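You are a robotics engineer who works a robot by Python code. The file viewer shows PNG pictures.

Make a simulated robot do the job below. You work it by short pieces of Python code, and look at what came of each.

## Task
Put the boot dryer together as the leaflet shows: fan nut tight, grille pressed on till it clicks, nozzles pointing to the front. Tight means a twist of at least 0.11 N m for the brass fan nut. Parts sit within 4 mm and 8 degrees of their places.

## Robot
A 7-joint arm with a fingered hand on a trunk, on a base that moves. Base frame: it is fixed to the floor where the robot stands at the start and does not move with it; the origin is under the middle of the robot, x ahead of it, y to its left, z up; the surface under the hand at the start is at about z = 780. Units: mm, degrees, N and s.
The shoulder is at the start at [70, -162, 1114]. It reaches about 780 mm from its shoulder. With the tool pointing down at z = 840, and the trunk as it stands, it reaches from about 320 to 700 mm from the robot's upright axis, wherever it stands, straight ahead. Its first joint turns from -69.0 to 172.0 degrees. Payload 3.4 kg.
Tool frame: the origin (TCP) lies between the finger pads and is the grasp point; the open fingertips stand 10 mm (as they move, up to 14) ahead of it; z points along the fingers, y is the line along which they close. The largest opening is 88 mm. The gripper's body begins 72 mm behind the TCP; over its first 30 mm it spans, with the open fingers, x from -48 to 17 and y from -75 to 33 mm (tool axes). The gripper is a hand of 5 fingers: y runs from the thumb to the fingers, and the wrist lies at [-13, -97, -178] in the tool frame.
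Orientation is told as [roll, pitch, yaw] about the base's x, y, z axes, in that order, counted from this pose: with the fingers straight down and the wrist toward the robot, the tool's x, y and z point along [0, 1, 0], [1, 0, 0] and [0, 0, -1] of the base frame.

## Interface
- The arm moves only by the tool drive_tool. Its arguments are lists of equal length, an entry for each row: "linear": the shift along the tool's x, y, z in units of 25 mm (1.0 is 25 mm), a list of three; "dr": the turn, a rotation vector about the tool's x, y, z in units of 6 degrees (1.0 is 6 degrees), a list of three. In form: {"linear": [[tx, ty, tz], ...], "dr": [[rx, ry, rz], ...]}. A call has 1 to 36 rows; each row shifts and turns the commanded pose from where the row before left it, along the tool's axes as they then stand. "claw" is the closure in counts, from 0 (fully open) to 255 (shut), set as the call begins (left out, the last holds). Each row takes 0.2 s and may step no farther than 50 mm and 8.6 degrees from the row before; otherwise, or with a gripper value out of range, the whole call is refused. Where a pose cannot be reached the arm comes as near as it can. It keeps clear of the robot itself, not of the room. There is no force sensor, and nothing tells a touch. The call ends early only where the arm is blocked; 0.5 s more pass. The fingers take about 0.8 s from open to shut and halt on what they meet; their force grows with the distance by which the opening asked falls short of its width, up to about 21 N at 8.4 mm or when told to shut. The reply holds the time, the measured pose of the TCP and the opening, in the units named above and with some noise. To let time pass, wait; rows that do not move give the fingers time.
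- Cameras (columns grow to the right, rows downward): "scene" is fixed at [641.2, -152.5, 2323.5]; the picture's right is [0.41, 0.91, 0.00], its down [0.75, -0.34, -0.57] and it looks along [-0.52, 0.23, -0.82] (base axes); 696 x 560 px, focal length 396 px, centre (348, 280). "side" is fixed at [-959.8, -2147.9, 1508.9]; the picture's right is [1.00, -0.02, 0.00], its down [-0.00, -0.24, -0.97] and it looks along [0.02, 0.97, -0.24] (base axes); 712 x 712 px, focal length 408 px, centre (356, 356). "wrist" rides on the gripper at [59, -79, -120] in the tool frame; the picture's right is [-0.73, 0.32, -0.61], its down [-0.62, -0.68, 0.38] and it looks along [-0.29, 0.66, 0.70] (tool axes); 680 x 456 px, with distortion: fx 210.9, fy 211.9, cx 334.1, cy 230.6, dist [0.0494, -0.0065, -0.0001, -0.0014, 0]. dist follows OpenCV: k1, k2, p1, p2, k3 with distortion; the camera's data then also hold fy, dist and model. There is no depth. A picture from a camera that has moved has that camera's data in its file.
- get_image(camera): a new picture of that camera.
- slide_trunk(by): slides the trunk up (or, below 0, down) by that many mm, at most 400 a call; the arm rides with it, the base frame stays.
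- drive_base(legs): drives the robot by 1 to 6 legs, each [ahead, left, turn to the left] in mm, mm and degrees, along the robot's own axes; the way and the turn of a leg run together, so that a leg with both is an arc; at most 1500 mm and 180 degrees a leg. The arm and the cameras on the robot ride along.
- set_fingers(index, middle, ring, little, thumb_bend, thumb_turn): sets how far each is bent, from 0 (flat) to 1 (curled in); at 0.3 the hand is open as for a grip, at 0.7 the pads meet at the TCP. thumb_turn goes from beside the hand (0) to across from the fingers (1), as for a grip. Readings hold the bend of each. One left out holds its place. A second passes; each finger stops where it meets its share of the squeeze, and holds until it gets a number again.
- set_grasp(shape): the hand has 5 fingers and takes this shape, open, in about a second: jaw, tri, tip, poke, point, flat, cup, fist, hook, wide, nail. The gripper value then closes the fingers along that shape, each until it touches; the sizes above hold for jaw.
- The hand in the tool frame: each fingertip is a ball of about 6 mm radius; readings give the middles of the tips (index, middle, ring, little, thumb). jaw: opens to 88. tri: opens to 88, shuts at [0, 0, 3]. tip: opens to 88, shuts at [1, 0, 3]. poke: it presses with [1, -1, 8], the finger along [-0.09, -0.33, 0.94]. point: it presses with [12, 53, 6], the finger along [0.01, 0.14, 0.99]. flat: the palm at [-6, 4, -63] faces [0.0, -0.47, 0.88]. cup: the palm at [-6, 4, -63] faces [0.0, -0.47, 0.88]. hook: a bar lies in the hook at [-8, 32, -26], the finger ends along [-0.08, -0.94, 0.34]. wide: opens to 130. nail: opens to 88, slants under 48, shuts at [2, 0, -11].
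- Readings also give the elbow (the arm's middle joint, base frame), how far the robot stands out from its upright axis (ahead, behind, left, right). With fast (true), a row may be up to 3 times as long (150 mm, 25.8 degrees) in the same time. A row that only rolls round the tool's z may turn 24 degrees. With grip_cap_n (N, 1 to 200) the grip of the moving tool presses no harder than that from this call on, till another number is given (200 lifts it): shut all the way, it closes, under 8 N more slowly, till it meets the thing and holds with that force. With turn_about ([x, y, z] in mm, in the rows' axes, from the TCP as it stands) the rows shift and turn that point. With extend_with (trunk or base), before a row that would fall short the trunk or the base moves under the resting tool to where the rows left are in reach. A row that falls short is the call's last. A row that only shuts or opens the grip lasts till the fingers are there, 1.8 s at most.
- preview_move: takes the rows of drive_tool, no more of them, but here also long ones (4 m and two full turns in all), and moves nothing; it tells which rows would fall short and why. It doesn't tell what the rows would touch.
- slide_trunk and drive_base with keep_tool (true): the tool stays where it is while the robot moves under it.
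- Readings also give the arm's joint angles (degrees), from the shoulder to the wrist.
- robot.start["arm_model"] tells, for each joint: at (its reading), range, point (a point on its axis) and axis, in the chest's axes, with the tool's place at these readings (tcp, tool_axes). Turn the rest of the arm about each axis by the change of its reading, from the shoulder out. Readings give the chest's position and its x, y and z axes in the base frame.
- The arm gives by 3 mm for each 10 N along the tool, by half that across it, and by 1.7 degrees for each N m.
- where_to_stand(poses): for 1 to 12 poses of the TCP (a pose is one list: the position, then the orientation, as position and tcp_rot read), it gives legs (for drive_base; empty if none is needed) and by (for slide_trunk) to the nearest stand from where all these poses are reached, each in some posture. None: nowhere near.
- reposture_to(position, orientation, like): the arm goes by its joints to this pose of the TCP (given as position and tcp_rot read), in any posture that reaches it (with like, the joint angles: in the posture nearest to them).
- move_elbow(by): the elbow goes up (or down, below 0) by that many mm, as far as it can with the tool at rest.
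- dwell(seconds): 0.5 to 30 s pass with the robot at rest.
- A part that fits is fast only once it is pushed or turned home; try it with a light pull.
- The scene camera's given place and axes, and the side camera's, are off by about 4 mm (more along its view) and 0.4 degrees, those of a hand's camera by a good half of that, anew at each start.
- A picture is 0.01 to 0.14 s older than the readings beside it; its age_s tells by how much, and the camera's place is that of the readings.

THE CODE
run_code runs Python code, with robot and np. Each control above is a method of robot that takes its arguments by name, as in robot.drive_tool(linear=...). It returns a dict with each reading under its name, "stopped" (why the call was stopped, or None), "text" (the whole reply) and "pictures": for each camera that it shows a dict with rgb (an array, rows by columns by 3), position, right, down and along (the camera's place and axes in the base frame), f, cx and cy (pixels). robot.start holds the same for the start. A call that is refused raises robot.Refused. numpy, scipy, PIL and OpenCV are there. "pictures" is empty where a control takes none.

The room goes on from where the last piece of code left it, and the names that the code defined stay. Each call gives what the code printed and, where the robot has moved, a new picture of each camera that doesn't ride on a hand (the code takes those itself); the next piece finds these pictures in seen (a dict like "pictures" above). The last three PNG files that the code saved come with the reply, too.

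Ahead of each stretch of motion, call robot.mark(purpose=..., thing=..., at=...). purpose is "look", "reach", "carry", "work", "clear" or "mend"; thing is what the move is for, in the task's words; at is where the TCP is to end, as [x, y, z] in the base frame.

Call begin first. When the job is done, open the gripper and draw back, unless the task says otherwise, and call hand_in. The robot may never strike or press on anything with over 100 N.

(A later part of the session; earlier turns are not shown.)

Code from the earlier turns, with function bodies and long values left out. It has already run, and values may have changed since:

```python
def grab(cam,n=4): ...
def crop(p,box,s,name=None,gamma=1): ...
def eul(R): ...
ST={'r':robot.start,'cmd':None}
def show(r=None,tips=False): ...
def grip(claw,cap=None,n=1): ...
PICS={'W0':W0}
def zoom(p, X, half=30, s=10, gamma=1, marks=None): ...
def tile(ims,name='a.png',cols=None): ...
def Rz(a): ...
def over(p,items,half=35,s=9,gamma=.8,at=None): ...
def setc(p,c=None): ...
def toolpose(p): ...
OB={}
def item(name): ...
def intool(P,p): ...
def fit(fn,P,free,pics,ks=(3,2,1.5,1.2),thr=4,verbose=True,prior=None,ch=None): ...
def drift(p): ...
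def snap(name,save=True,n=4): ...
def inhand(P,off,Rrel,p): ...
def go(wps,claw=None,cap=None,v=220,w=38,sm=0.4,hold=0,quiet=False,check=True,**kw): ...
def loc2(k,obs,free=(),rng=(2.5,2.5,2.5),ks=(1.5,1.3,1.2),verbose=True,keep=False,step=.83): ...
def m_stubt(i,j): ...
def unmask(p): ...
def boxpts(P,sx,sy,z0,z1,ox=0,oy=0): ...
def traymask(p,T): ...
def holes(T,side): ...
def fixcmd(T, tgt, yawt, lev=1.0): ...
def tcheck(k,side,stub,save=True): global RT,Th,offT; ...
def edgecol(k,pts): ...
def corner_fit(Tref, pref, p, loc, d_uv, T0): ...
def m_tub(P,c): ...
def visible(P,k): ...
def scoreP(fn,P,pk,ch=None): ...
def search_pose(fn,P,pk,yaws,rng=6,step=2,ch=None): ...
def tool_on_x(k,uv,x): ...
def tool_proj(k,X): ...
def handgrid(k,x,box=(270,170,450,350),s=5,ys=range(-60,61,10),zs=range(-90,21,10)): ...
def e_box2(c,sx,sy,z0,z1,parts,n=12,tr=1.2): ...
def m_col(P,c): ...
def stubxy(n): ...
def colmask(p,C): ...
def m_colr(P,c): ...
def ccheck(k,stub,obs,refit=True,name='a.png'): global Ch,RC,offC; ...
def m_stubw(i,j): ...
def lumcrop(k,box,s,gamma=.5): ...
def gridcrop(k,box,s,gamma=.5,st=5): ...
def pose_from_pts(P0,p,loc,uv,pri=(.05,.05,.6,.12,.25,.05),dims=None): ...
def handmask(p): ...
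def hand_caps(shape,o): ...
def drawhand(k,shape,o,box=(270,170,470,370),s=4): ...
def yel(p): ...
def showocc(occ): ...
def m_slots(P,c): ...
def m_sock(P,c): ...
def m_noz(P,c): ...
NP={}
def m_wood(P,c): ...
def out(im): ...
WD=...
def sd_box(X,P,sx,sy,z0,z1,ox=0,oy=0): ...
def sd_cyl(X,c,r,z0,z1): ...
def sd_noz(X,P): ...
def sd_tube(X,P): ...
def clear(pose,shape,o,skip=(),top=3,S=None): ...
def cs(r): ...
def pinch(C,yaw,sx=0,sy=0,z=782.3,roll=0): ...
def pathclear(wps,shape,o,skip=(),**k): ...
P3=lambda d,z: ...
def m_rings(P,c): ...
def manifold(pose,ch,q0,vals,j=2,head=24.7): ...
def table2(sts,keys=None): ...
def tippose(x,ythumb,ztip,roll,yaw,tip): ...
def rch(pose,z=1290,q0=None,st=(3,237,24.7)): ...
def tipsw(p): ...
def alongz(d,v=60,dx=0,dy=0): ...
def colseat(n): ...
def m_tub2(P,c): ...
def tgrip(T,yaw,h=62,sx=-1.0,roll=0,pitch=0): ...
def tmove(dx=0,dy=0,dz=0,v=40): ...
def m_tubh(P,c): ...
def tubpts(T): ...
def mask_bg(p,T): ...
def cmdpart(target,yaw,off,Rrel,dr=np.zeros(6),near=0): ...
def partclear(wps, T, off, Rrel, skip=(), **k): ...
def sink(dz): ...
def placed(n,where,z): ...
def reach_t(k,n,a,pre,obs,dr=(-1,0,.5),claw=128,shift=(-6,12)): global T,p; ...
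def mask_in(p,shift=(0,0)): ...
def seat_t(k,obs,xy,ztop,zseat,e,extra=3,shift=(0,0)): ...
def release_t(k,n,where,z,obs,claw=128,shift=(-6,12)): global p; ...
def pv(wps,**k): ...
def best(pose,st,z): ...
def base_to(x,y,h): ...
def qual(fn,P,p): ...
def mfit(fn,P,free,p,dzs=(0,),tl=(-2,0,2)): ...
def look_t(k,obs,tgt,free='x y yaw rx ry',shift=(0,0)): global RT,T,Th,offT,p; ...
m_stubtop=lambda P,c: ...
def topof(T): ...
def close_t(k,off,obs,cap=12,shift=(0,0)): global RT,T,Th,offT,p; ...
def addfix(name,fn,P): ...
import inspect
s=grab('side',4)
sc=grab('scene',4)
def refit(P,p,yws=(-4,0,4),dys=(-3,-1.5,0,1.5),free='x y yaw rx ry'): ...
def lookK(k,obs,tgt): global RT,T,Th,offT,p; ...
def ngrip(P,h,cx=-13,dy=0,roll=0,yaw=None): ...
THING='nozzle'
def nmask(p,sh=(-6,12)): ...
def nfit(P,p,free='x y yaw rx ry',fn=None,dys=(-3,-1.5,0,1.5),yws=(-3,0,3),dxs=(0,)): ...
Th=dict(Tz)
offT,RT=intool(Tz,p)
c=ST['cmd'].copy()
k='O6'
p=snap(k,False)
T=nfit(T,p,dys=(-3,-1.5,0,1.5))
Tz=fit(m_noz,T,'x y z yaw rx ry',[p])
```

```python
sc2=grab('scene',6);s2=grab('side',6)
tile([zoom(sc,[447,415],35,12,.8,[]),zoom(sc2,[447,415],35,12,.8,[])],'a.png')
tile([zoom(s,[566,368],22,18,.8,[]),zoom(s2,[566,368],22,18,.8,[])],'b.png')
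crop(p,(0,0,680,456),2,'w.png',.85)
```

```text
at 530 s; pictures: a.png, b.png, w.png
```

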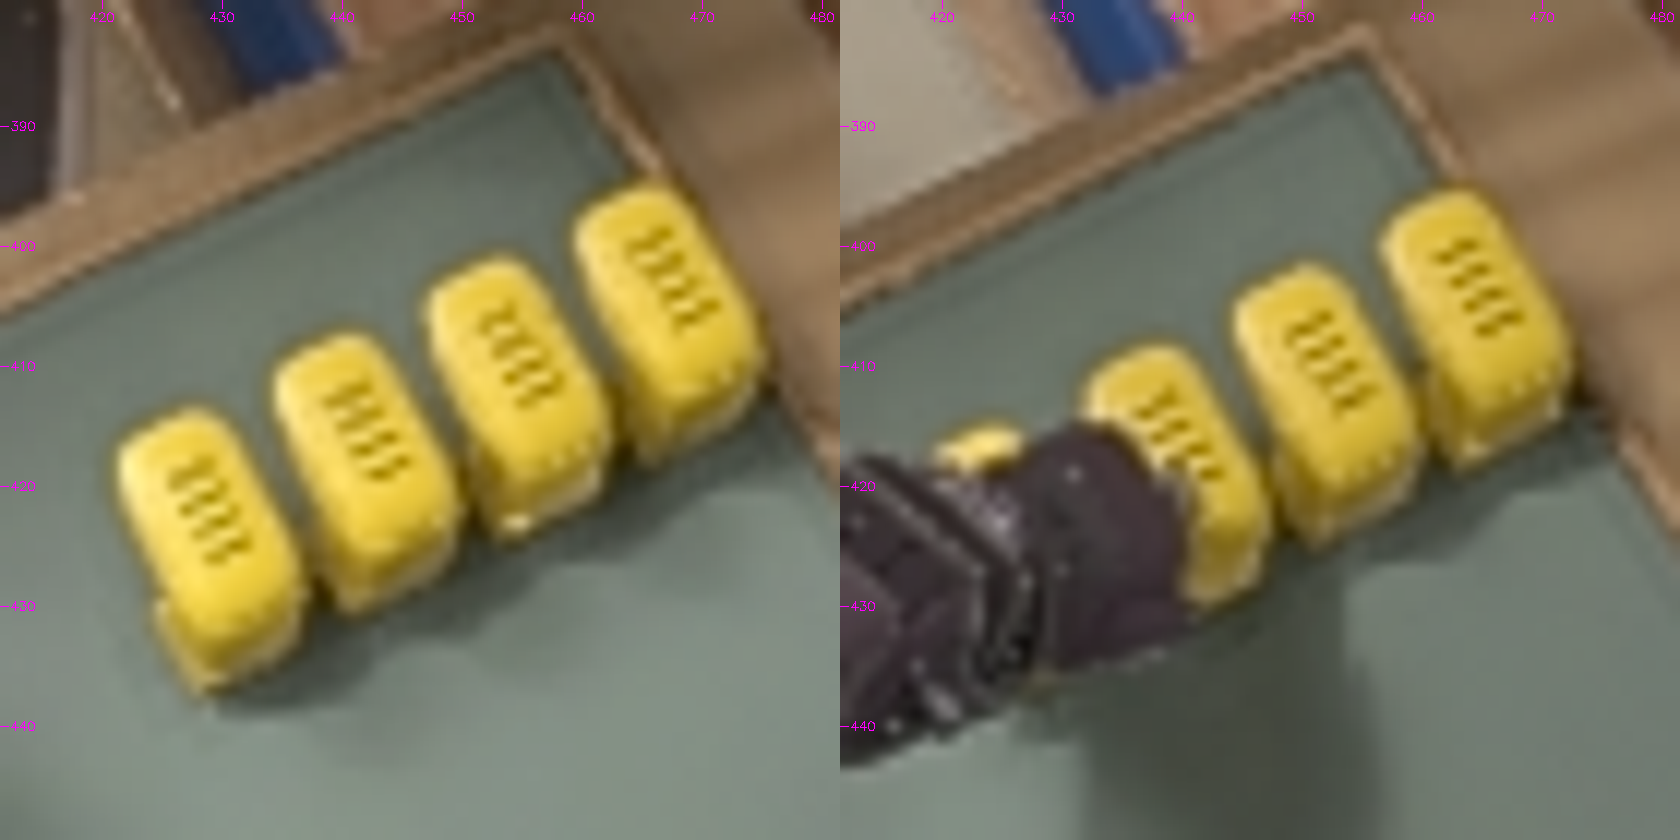

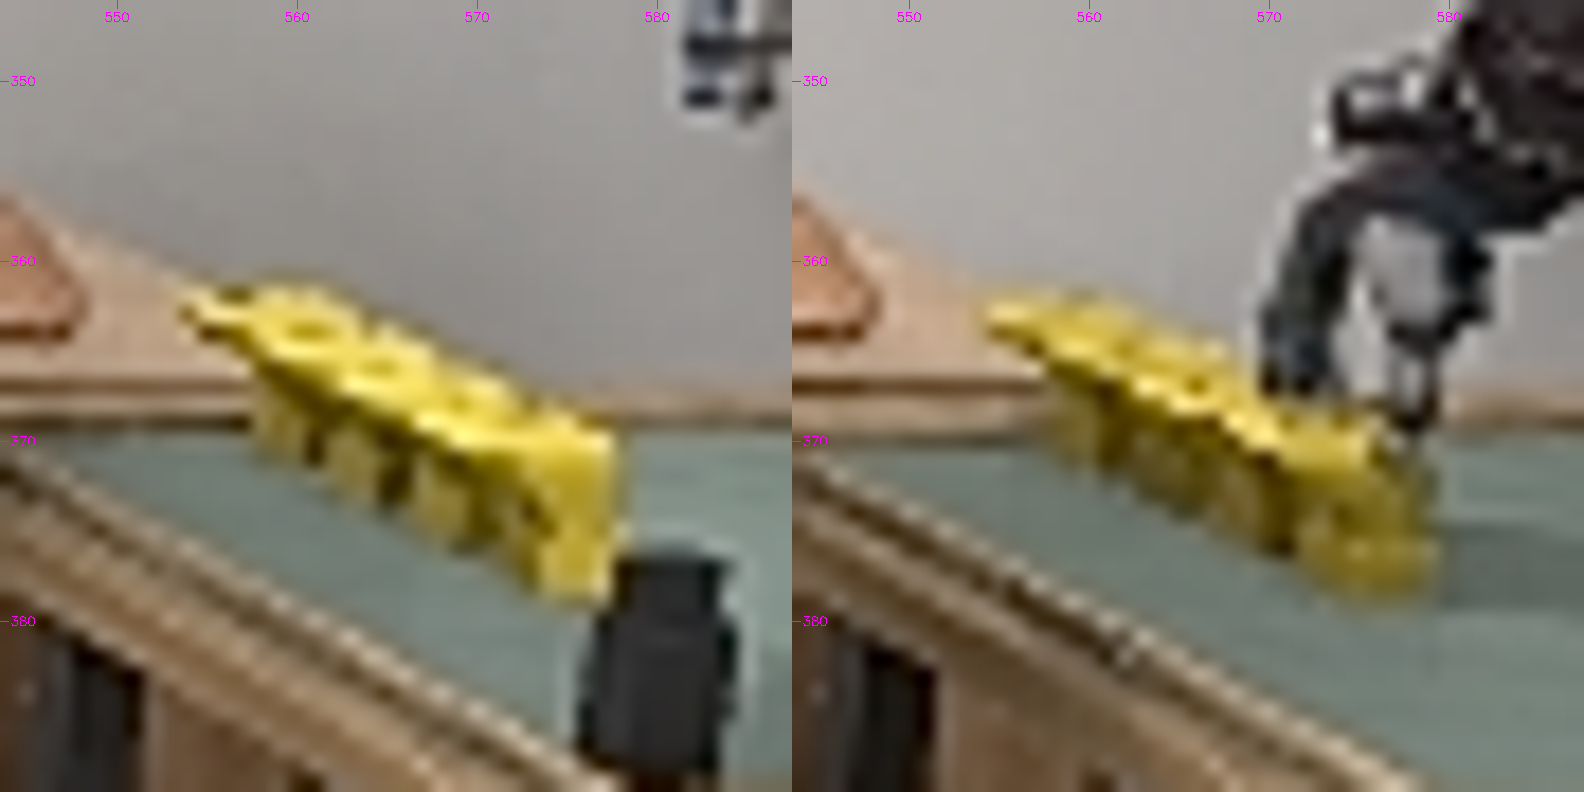

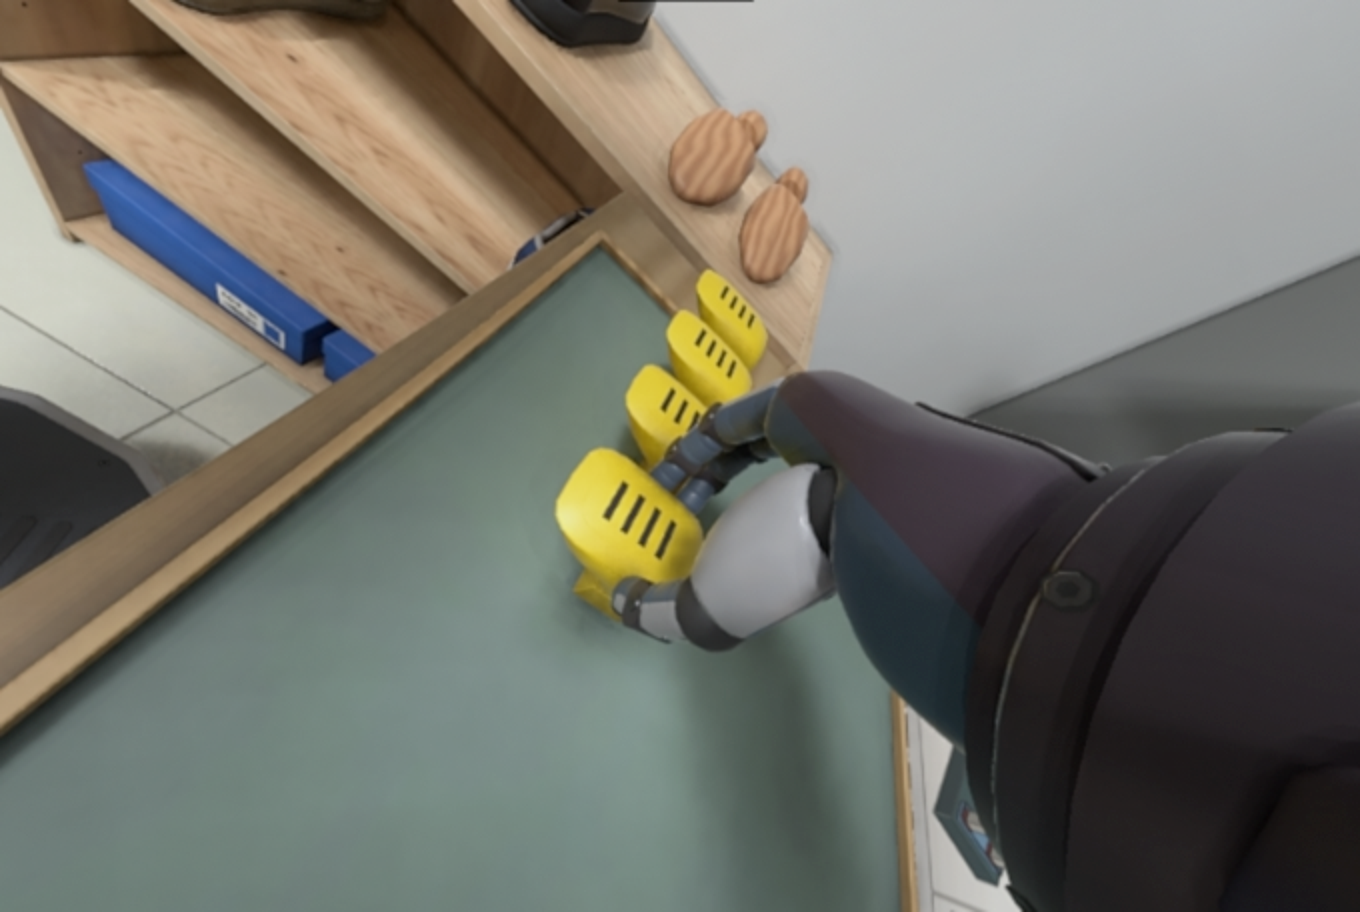

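```python
print(WD);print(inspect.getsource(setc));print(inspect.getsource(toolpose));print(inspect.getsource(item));print(OB['n2'].keys(),OB['n2'])
setc(p);print(toolpose(p)[0],drift(p))
NQ={}
for n in ('N2','N3','N4'):
    Q=search_pose(m_slots,{**NP[n],'y':NP[n]['y']-8},[p],[NP[n]['yaw']],6,1);NQ[n]=fit(m_slots,Q,'x y yaw',[p],ks=(1.5,1.2));print(n,NQ[n]['x']-NP[n]['x'],NQ[n]['y']-NP[n]['y'],NP[n]['yaw'])
T=nfit({**Tz,'z':789.1,'y':Tz['y']-1.5},p,dys=(-3,-1.5,0,1.5));print(intool(T,p)[0]);Tz=fit(m_noz,T,'x y z yaw rx ry',[p])
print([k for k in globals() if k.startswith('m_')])
tile([over(p,[(m_noz,T)]+[(m_slots,NQ[n]) for n in NQ],100,5,.8,at=[335,220])],'a.png')
```

```text
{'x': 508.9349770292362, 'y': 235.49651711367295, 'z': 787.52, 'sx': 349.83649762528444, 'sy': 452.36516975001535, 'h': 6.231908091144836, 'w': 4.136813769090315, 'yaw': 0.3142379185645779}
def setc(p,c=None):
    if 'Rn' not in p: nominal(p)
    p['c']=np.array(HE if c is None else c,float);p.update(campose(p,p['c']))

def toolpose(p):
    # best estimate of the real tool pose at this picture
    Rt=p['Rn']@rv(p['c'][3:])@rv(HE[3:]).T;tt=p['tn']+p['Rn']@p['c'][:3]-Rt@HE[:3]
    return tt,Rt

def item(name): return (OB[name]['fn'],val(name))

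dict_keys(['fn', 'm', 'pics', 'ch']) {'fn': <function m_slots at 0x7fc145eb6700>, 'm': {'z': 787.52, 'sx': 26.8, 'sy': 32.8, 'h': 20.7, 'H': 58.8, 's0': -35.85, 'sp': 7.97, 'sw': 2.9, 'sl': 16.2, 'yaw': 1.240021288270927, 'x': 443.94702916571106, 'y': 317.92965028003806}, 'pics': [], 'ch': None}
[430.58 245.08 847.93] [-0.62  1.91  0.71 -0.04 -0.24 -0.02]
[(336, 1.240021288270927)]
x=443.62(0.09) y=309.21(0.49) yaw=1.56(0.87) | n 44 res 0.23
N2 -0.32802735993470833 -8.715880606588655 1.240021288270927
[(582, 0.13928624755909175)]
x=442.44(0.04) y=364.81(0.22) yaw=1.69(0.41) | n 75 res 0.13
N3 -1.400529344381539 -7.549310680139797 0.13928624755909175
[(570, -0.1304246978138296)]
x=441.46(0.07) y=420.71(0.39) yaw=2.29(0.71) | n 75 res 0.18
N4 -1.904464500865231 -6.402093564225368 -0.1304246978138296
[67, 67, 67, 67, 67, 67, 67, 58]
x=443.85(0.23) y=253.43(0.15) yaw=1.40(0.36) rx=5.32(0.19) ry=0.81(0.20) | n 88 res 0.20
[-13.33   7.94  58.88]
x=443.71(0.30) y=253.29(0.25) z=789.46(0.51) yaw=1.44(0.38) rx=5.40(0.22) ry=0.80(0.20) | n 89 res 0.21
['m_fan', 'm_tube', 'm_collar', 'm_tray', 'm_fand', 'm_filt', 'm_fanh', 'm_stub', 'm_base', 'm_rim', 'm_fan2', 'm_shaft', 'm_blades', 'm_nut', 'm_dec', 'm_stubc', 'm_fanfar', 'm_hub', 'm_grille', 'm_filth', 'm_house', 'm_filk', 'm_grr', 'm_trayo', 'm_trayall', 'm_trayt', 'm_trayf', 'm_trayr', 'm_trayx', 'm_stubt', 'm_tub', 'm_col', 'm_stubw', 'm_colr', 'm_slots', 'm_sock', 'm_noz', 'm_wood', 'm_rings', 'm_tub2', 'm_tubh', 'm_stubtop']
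at 530 s; pictures: a.png
```

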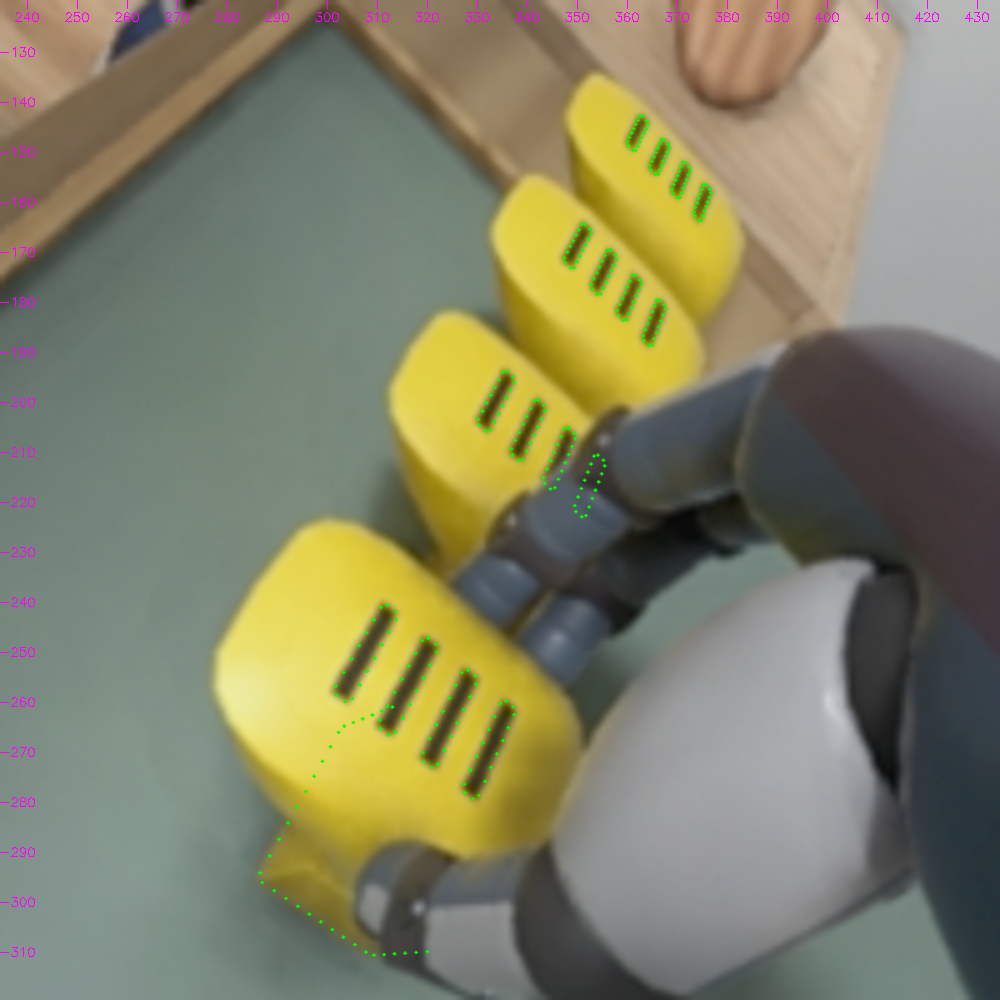

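```python
L=[]
for kk,q in PICS.items():
    r=q.get('r')
    if not r: continue
    ks=[k_ for k_ in r if 'bend' in k_];kt=[k_ for k_ in r if 'tips' in k_]
    if ks: L.append((kk,r[ks[0]],r[kt[0]]))
print(ks,kt,len(L))
seen_b={}
for kk,b,t in L:
    b_=b if not isinstance(b,dict) else list(b.values())
    key=(round(b_[0],1),round(b_[2],1));seen_b.setdefault(key,[]).append(kk)
for k_,v in sorted(seen_b.items()): print(k_,v[:12])
for o in (20,46,66,88):
    S_=hand_caps('tri',o);print(o,S_[(S_[:,2]>-32)&(S_[:,1]>5)&(S_[:,0]>0)][[0,4,-1]].round(1).tolist())
```

```text
['bend'] ['fingertips'] 184
(0.1, 0.2) ['F6']
(0.2, 0.2) ['F11', 'F13']
(0.3, 0.2) ['F7']
(0.3, 0.3) ['W0', 'W1', 'F12', 'T1']
(0.3, 0.4) ['F8', 'F9', 'F10']
(0.3, 0.9) ['E1', 'E2']
(0.4, 0.4) ['T2', 'T8', 'U1', 'U5']
(0.4, 1.0) ['E3']
(0.5, 0.5) ['T3', 'T4', 'T5', 'T6', 'T7', 'U2', 'U3', 'U4']
(0.5, 0.9) ['W2', 'W3', 'W15', 'W37a', 'G1', 'G9', 'D1', 'D2', 'B1', 'B8', 'H1', 'H5']
(0.5, 1.0) ['J10', 'L12', 'O4', 'O5', 'O6']
(0.6, 0.9) ['W7', 'W8', 'W9', 'W10', 'W14', 'W16', 'W21', 'W22', 'W28', 'W34a', 'W35a', 'W36a']
(0.6, 1.0) ['W11', 'W12', 'W13', 'W17', 'W18', 'W19', 'W20', 'W39', 'G2', 'G3', 'G4', 'G5']
(0.7, 1.0) ['W4', 'W5', 'W6', 'W23', 'W24', 'W25', 'W26', 'W27', 'W29', 'W30', 'W31', 'W32']
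20 [[6.0, 16.0, 3.3, 6.0], [5.0, 23.8, -11.0, 6.5], [6.0, 39.6, -30.0, 7.5]]
46 [[6.0, 29.0, 3.3, 6.0], [5.0, 35.2, -11.0, 6.5], [6.0, 43.0, -30.0, 7.5]]
66 [[6.0, 39.0, 3.3, 6.0], [5.0, 44.0, -11.0, 6.5], [6.0, 45.6, -30.0, 7.5]]
88 [[6.0, 50.0, 3.3, 6.0], [5.0, 53.7, -11.0, 6.5], [6.0, 48.4, -30.0, 7.5]]
at 530 s; pictures: none, as the robot has not moved
```

```python
ims=[]
for kk in ['F6','F11','E1','E3','O1','N8']:
    q=PICS[kk];r=q['r'];print(kk,r['bend'],r['fingertips'],r['opening'])
    t,R=toolpose(q);tp=np.array(r['fingertips'] if not isinstance(r['fingertips'],dict) else list(r['fingertips'].values()))
    ims.append(zoom(q,[360,210],45,6,.6,[t+tp@R.T]))
tile(ims,'a.png',3)
```

```text
F6 [0.13, 0.19, 0.2, 0.13, 0.0, 1.0] [[4.5, 70.0, -10.7], [-8.6, 65.8, -9.2], [-25.0, 62.3, -10.1], [-40.4, 59.4, -25.2], [-0.2, -70.1, -12.2]] 127.4
F11 [0.24, 0.24, 0.22, 0.16, 0.0, 1.0] [[5.2, 59.6, -2.6], [-9.8, 59.9, -1.8], [-23.6, 59.7, -6.0], [-35.9, 56.0, -21.7], [0.5, -60.6, -3.9]] 106.8
E1 [0.31, 0.93, 0.95, 0.96, 0.34, 0.97] [[1.1, 47.7, 1.5], [-8.3, -3.4, -40.1], [-21.5, -6.2, -45.9], [-30.6, -7.2, -51.9], [-0.4, -49.5, 0.4]] 80.8
E3 [0.39, 0.99, 1.0, 1.0, 0.39, 1.0] [[-0.2, 36.8, 5.7], [-7.5, -2.0, -47.7], [-20.8, -5.0, -53.6], [-30.6, -6.3, -56.3], [-1.7, -34.9, 2.8]] 74.7
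O1 [0.49, 0.49, 0.95, 0.96, 0.5, 1.0] [[7.9, 28.5, 3.1], [-6.7, 28.6, 3.0], [-19.9, -5.7, -45.6], [-30.8, -6.8, -52.2], [-0.2, -29.8, 1.6]] 46.3
N8 [0.61, 0.61, 1.0, 1.0, 0.59, 1.0] [[8.0, 15.7, 2.6], [-7.3, 16.5, 2.1], [-21.6, -4.5, -55.0], [-31.3, -3.4, -59.1], [0.3, -19.6, 2.5]] 22.3
at 530 s; pictures: a.png
```

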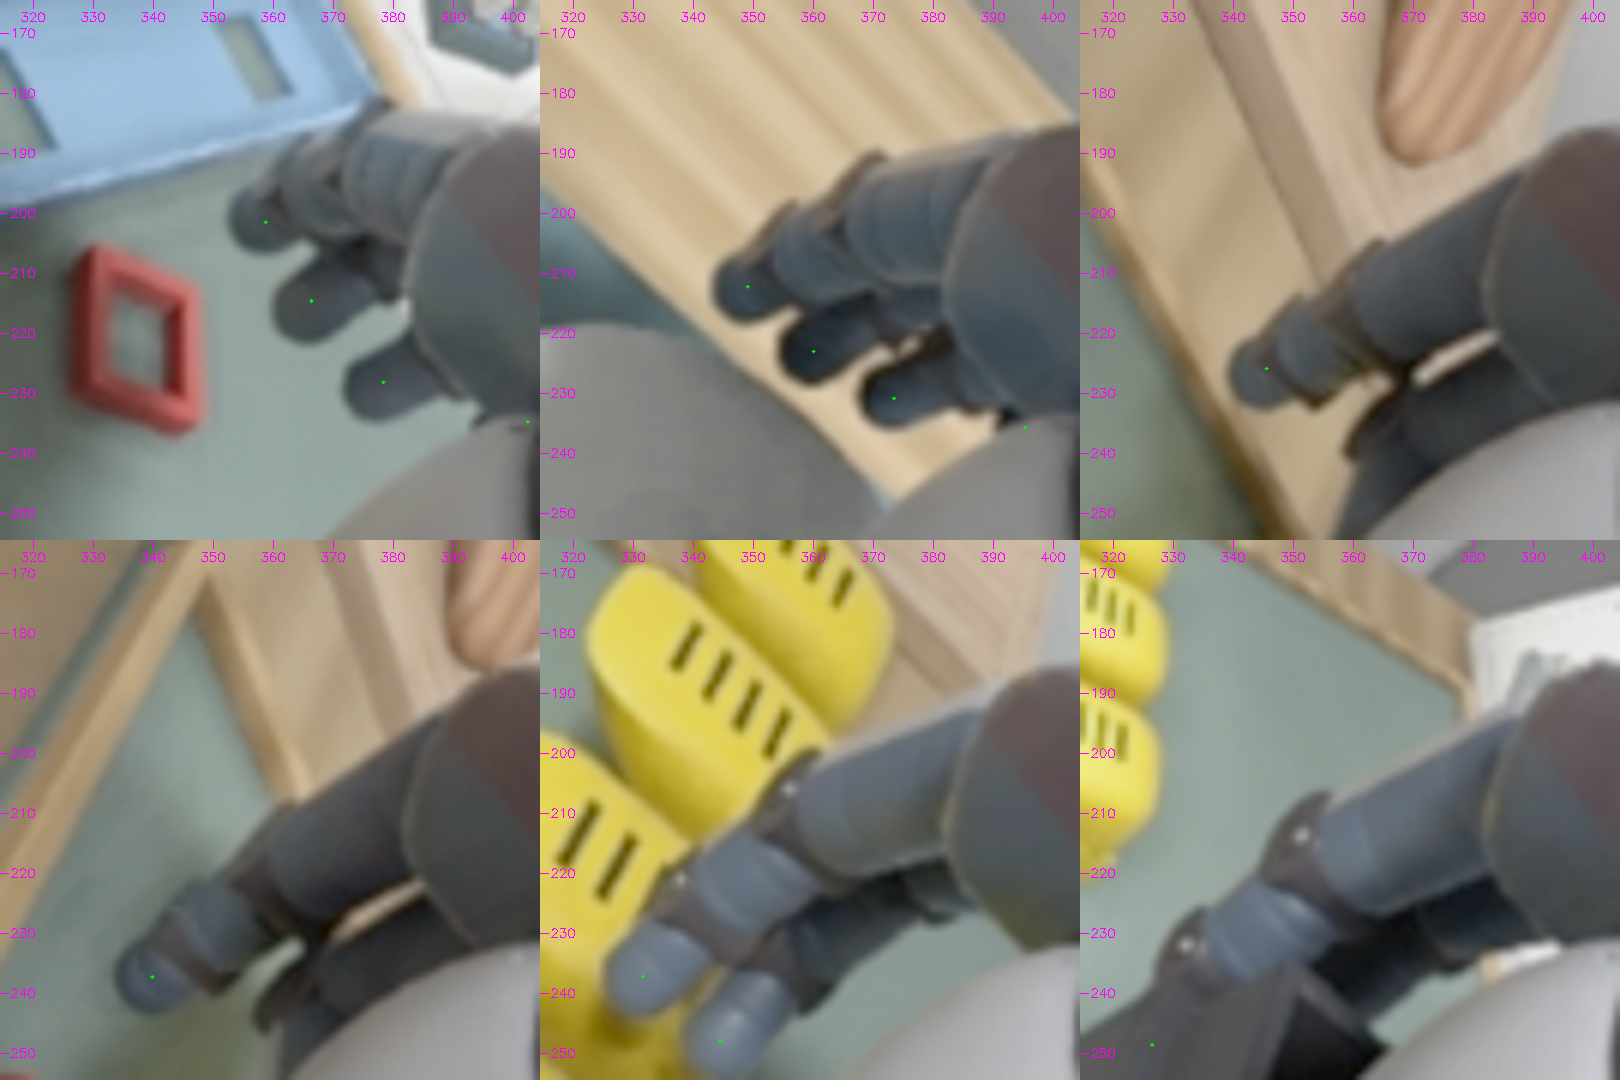

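```python
c=ST['cmd'].copy()
robot.mark(purpose='mend',thing=THING,at=[429.7,253.3,843.0])
go([(*(c+[0,4,-1,0,0,0]),20)],quiet=True);show(tips=True)
go([(429.7,253.3,845.5,0,0,91.3,20),(429.7,253.3,843.2,0,0,91.3,15)],claw=122,cap=8,hold=1,quiet=True);show(tips=True)
k='O7';p=snap(k,False);nmask(p)
T=nfit({**NP['N1'],'x':443.7,'y':253.7,'yaw':1.4,'rx':0,'ry':0},p,dys=(-1.5,0,1.5));print(intool(T,p)[0],drift(p));Tz=fit(m_noz,T,'x y z yaw rx ry',[p])
for n in ('N2','N3','N4'):
    Q=search_pose(m_slots,NQ[n],[p],[NQ[n]['yaw']],3,1);NQ[n]=fit(m_slots,Q,'x y yaw',[p],ks=(1.5,1.2))
tile([over(p,[(m_noz,T),(m_slots,NQ['N2'])],75,7,.8)],'a.png')
```

```text
t 531.0 pos [431.0, 247.3, 846.7] rot [0.1, 0.0, 90.7] open 34.5 stop None q [70.6, 19.6, -125.1, 81.5, 54.6, -11.5, 22.8] chest [26.5, 55.8, 1320.9]
  cmd [431.2  247.18 846.22   0.     0.    90.7 ] meas-cmd [-0.2   0.12  0.48  0.1   0.    0.  ]
  tips [[8.6, 24.9, 3.6], [-7.0, 24.7, 2.9], [-20.8, -4.1, -54.4], [-31.8, -5.4, -58.0], [-0.3, -22.8, 2.8]] bend [0.52, 0.53, 1.0, 1.0, 0.56, 1.0]
t 532.6 pos [429.0, 252.3, 844.6] rot [0.0, -0.2, 91.1] open 45.2 stop None q [70.6, 18.2, -125.7, 80.2, 55.5, -10.7, 22.5] chest [27.2, 53.7, 1321.8]
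  cmd [429.7 253.3 843.2   0.    0.   91.3] meas-cmd [-0.7 -1.   1.4  0.  -0.2 -0.2]
  tips [[8.6, 28.3, 4.6], [-6.8, 26.6, 3.0], [-20.9, -4.9, -51.1], [-31.2, -5.2, -54.8], [0.3, -30.5, 2.6]] bend [0.49, 0.51, 0.99, 1.0, 0.48, 1.0]
[65, 65, 65, 65, 65, 57, 47, 47]
x=443.18(0.25) y=251.84(0.20) yaw=1.25(0.47) rx=-0.17(0.25) ry=0.12(0.21) | n 89 res 0.26
[-14.98  -1.29  57.5 ] [-1.6  -0.7   1.8  -0.08 -0.25 -0.24]
x=443.43(0.29) y=252.06(0.25) z=786.90(0.52) yaw=1.17(0.40) rx=-0.31(0.24) ry=0.14(0.18) | n 90 res 0.22
[(259, 1.5631490107346069)]
x=442.37(0.12) y=307.86(0.83) yaw=1.94(1.30) | n 33 res 0.28
[(598, 1.686346188254398)]
x=441.15(0.04) y=362.69(0.20) yaw=1.92(0.38) | n 75 res 0.13
[(563, 2.2868909045247534)]
x=440.17(0.05) y=418.14(0.28) yaw=2.55(0.50) | n 75 res 0.13
at 533 s; pictures: scene, side, a.png
```

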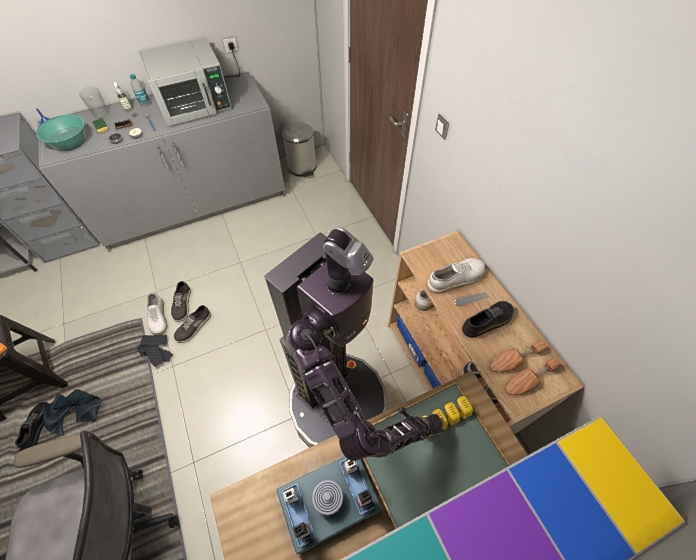

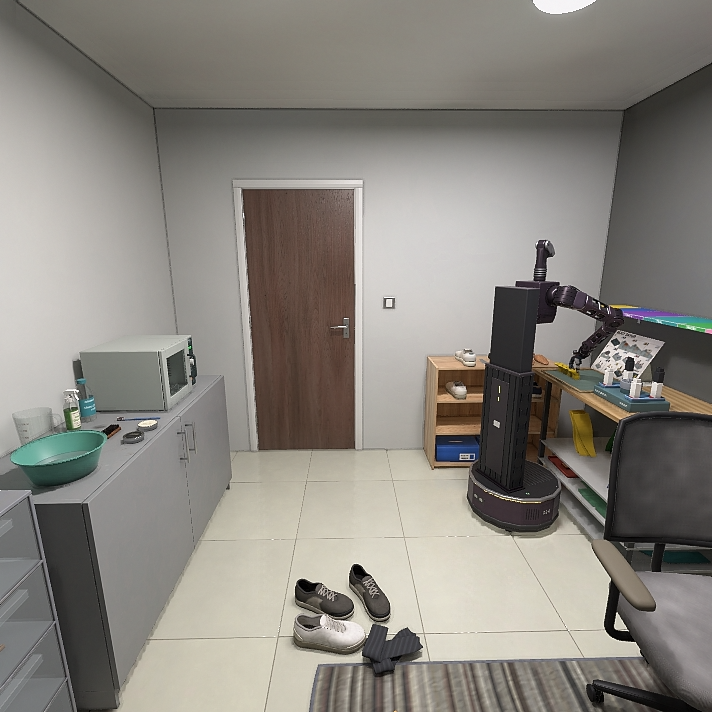

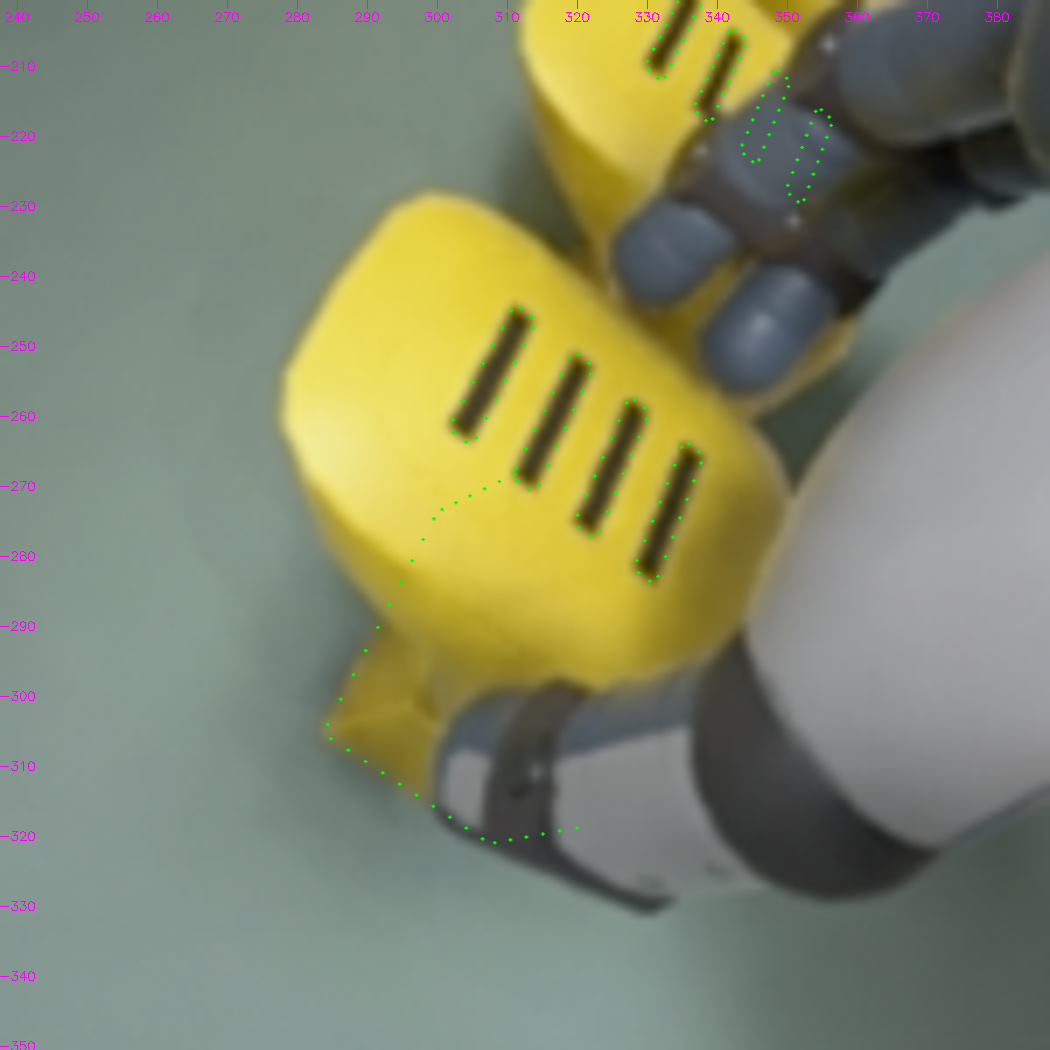

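```python
import copy
WD0=dict(WD);NP0=copy.deepcopy(NP)
def movetray(dx,dy,dth,piv=(444.4,262.7)):
    R=Rz(dth)[:2,:2];pv_=np.array(piv)
    for D,D0 in [(WD,WD0)]+[(NP[n],NP0[n]) for n in NP]:
        q=pv_+R@(np.array([D0['x'],D0['y']])-pv_)+[dx,dy];D.update(x=float(q[0]),y=float(q[1]),yaw=D0['yaw']+dth)
    addfix('wood',m_wood,WD)
    for i in (1,2,3,4): addfix('n%d'%i,m_slots,NP['N%d'%i])
movetray(0,0,0)
for kk in ('O1','O3'):
    loc2(kk,['wood','n3','n4'])
movetray(-1.0,-10.3,.75)
loc2('O7',['wood','n2','n3','n4'])
T=fit(m_noz,T,'x y yaw rx ry',[p]);print(intool(T,p)[0],NP['N1'])
tile([over(p,[(m_wood,WD),(m_noz,T)],220,2,.8,at=[260,230])],'a.png')
```

```text
O1 c-HE [ 1.   -1.7  -0.41  0.01 -0.   -0.  ] sd [0.1  0.35 0.17]
res wood/O1:196:0.74 n3/O1:72:0.20 n4/O1:72:0.22
grid [ 0.82  2.48 -0.84] tool [429.11 259.1  867.2 ] [ 0.03 -0.12 90.6 ] drift [-2.3  -1.74  0.68  0.03 -0.12 -0.16]

O3 c-HE [ 1.46 -1.51 -1.47  0.02  0.09  0.12] sd [0.09 0.35 0.17]
res wood/O3:196:0.73 n3/O3:72:0.30 n4/O3:72:0.20
grid [ 1.65  2.48 -1.67] tool [429.75 256.4  841.47] [-0.15 -1.   90.39] drift [-1.45 -1.78  4.45 -0.15 -1.   -0.31]

O7 c-HE [ 0.54 -1.29 -0.87  0.03  0.04  0.1 ] sd [0.08 0.29 0.16]
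res wood/O7:182:0.77 n2/O7:31:0.28 n3/O7:72:0.28 n4/O7:72:0.23
grid [ 0.82  2.48 -1.67] tool [427.59 251.29 845.86] [-0.04 -0.23 90.97] drift [-2.11 -2.01  2.66 -0.04 -0.23 -0.33]
x=442.96(0.19) y=250.78(0.15) yaw=1.04(0.36) rx=-0.39(0.19) ry=0.19(0.16) | n 89 res 0.20
[-15.32  -1.    58.35] {'z': 787.52, 'sx': 26.8, 'sy': 32.8, 'h': 20.7, 'H': 58.8, 's0': -35.85, 'sp': 7.97, 'sw': 2.9, 'sl': 16.2, 'yaw': 1.515442142538852, 'x': 443.3703956036262, 'y': 252.43001501853905}
at 533 s; pictures: a.png
```

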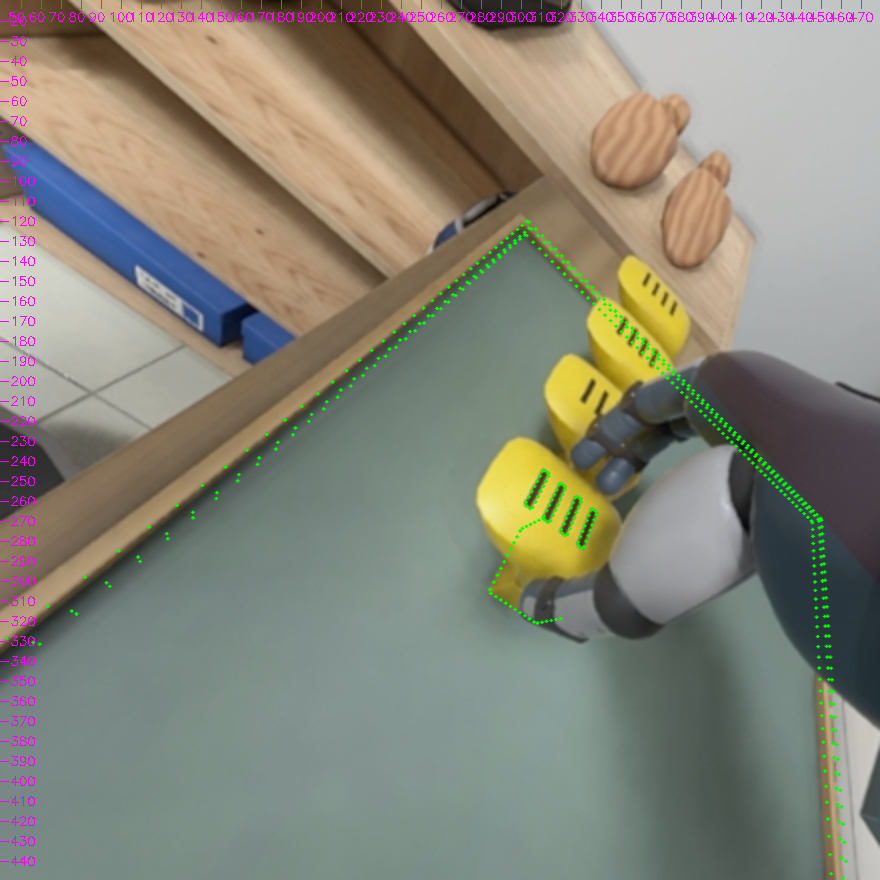

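```python
movetray(-1.0,-10.3,.75)
c=ST['cmd'].copy()
go([(*(c+[-.5,-.8,3.5,0,0,0]),20),(*(c+[-1.3,-2.6,3.5,0,0,0]),15)],quiet=True);show(tips=True)
def lookN(k,obs,sh=(-6,12),free='x y yaw rx ry'):
    global p,T
    p=snap(k,False);nmask(p,sh);loc2(k,obs)
    T=nfit({**T,'rx':0,'ry':0},p,free,dys=(-1.5,0,1.5),yws=(-2,0,2));o=intool(T,p)[0];print('in tool',o,'dyaw',T['yaw']+90-eul(toolpose(p)[1])[2]);return o
off=lookN('O8',['n2','n3','n4'])
tile([over(p,[(m_noz,T),(m_slots,NP['N2'])],75,7,.8)],'a.png')
```

```text
t 534.0 pos [428.4, 251.7, 846.4] rot [0.1, -0.1, 91.2] open 47.8 stop None q [70.7, 19.1, -125.1, 81.4, 54.9, -11.5, 22.7] chest [26.5, 54.3, 1320.8]
  cmd [428.4 250.7 846.7   0.    0.   91.3] meas-cmd [ 0.   1.  -0.3  0.1 -0.1 -0.1]
  tips [[8.6, 28.3, 4.6], [-7.1, 31.8, 3.9], [-20.9, -4.9, -51.1], [-31.2, -5.2, -54.8], [0.3, -30.5, 2.6]] bend [0.49, 0.46, 0.99, 1.0, 0.48, 1.0]

O8 c-HE [ 0.61 -0.29  0.8   0.03  0.   -0.05] sd [0.2  0.53 0.35]
res n2/O8:21:1.38 n3/O8:72:0.15 n4/O8:72:0.19
grid [ 0.82  2.48 -0.01] tool [427.68 251.6  846.56] [ 0.03 -0.13 91.12] drift [-0.72  0.9  -0.14  0.03 -0.13 -0.18]
[63, 63, 63, 63, 63, 47, 44, 43]
x=443.49(0.23) y=252.83(0.21) yaw=1.51(0.49) rx=-0.01(0.26) ry=0.11(0.19) | n 88 res 0.25
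in tool [-15.87   0.8   59.04] dyaw 0.3910890517728234
at 534 s; pictures: scene, side, a.png
```

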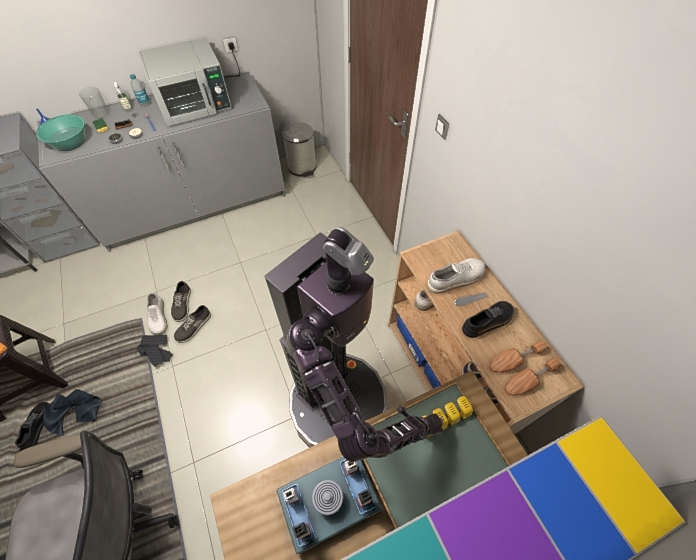

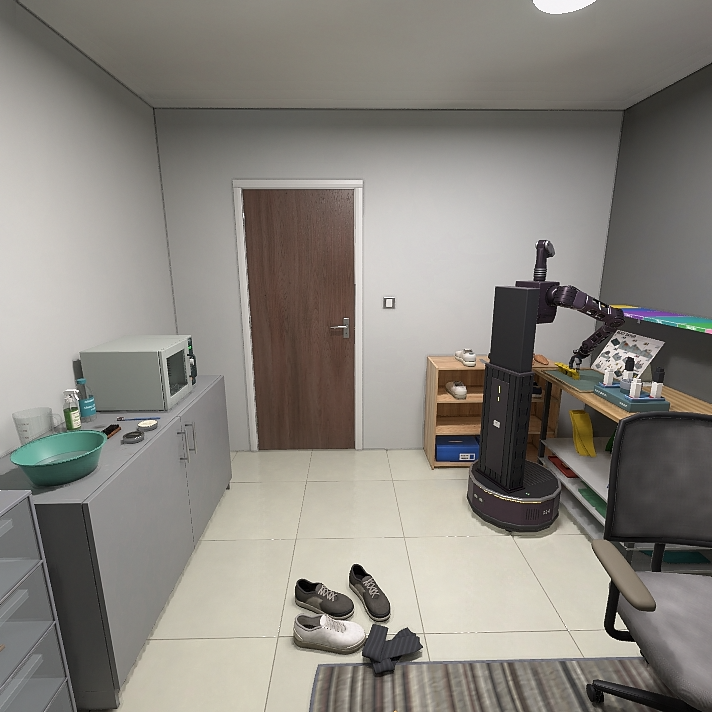

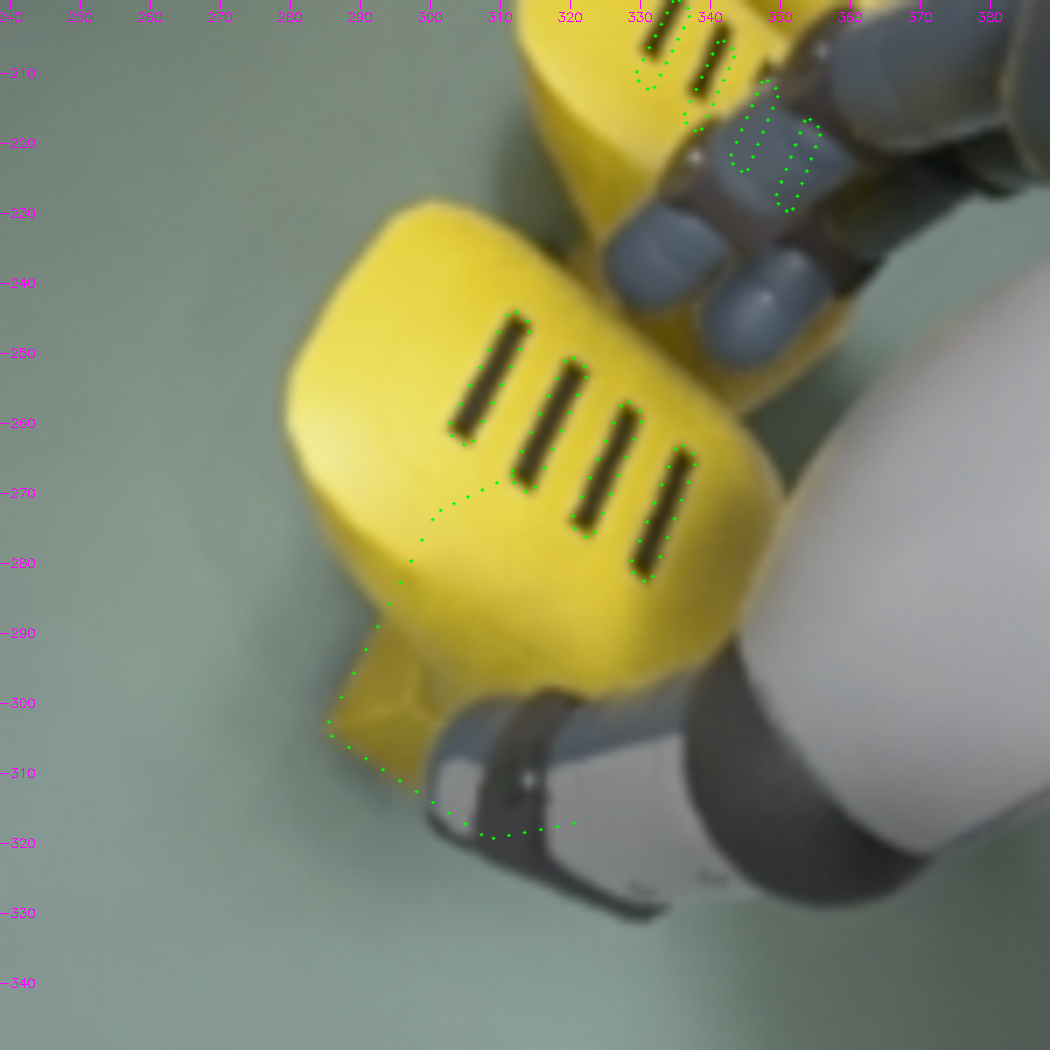

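```python
grip(133,cap=8,n=2)
off=lookN('O9',['n3','n4'],(-5,10))
fit(m_slots,NP['N2'],'x y',[p]);print(NP['N2']['y'])
tile([over(p,[(m_noz,T),(m_slots,NP['N2'])],75,7,.8)],'a.png')
```

```text
t 534.9 pos [428.3, 251.9, 845.9] rot [0.1, 0.0, 91.2] open 42.3 stop None q [70.7, 18.9, -125.3, 81.3, 55.1, -11.4, 22.6] chest [26.7, 54.8, 1320.8]
  cmd [428.4 250.7 846.7   0.    0.   91.3] meas-cmd [-0.1  1.2 -0.8  0.1  0.  -0.1]
  tips [[7.4, 26.1, 3.5], [-6.3, 26.9, 3.1], [-21.2, -5.9, -47.1], [-29.6, -6.5, -52.2], [-0.4, -27.9, 1.4]] bend [0.5, 0.51, 0.95, 0.96, 0.5, 1.0]

O9 c-HE [ 0.73 -0.35  0.75  0.02 -0.   -0.04] sd [0.21 0.56 0.35]
res n3/O9:72:0.21 n4/O9:72:0.18
grid [0.82 0.82 0.82] tool [427.51 251.75 846.13] [ 0.04 -0.04 91.12] drift [-0.89  1.05 -0.57  0.04 -0.04 -0.18]
[63, 63, 63, 63, 63, 63, 63, 53]
x=443.59(0.23) y=253.03(0.21) yaw=1.96(0.47) rx=-0.16(0.25) ry=0.05(0.20) | n 90 res 0.25
in tool [-16.15   0.93  58.6 ] dyaw 0.8346525202682784
x=442.51(0.11) y=307.82(0.32) | n 31 res 0.26
307.61898941688537
at 535 s; pictures: scene, side, a.png
```

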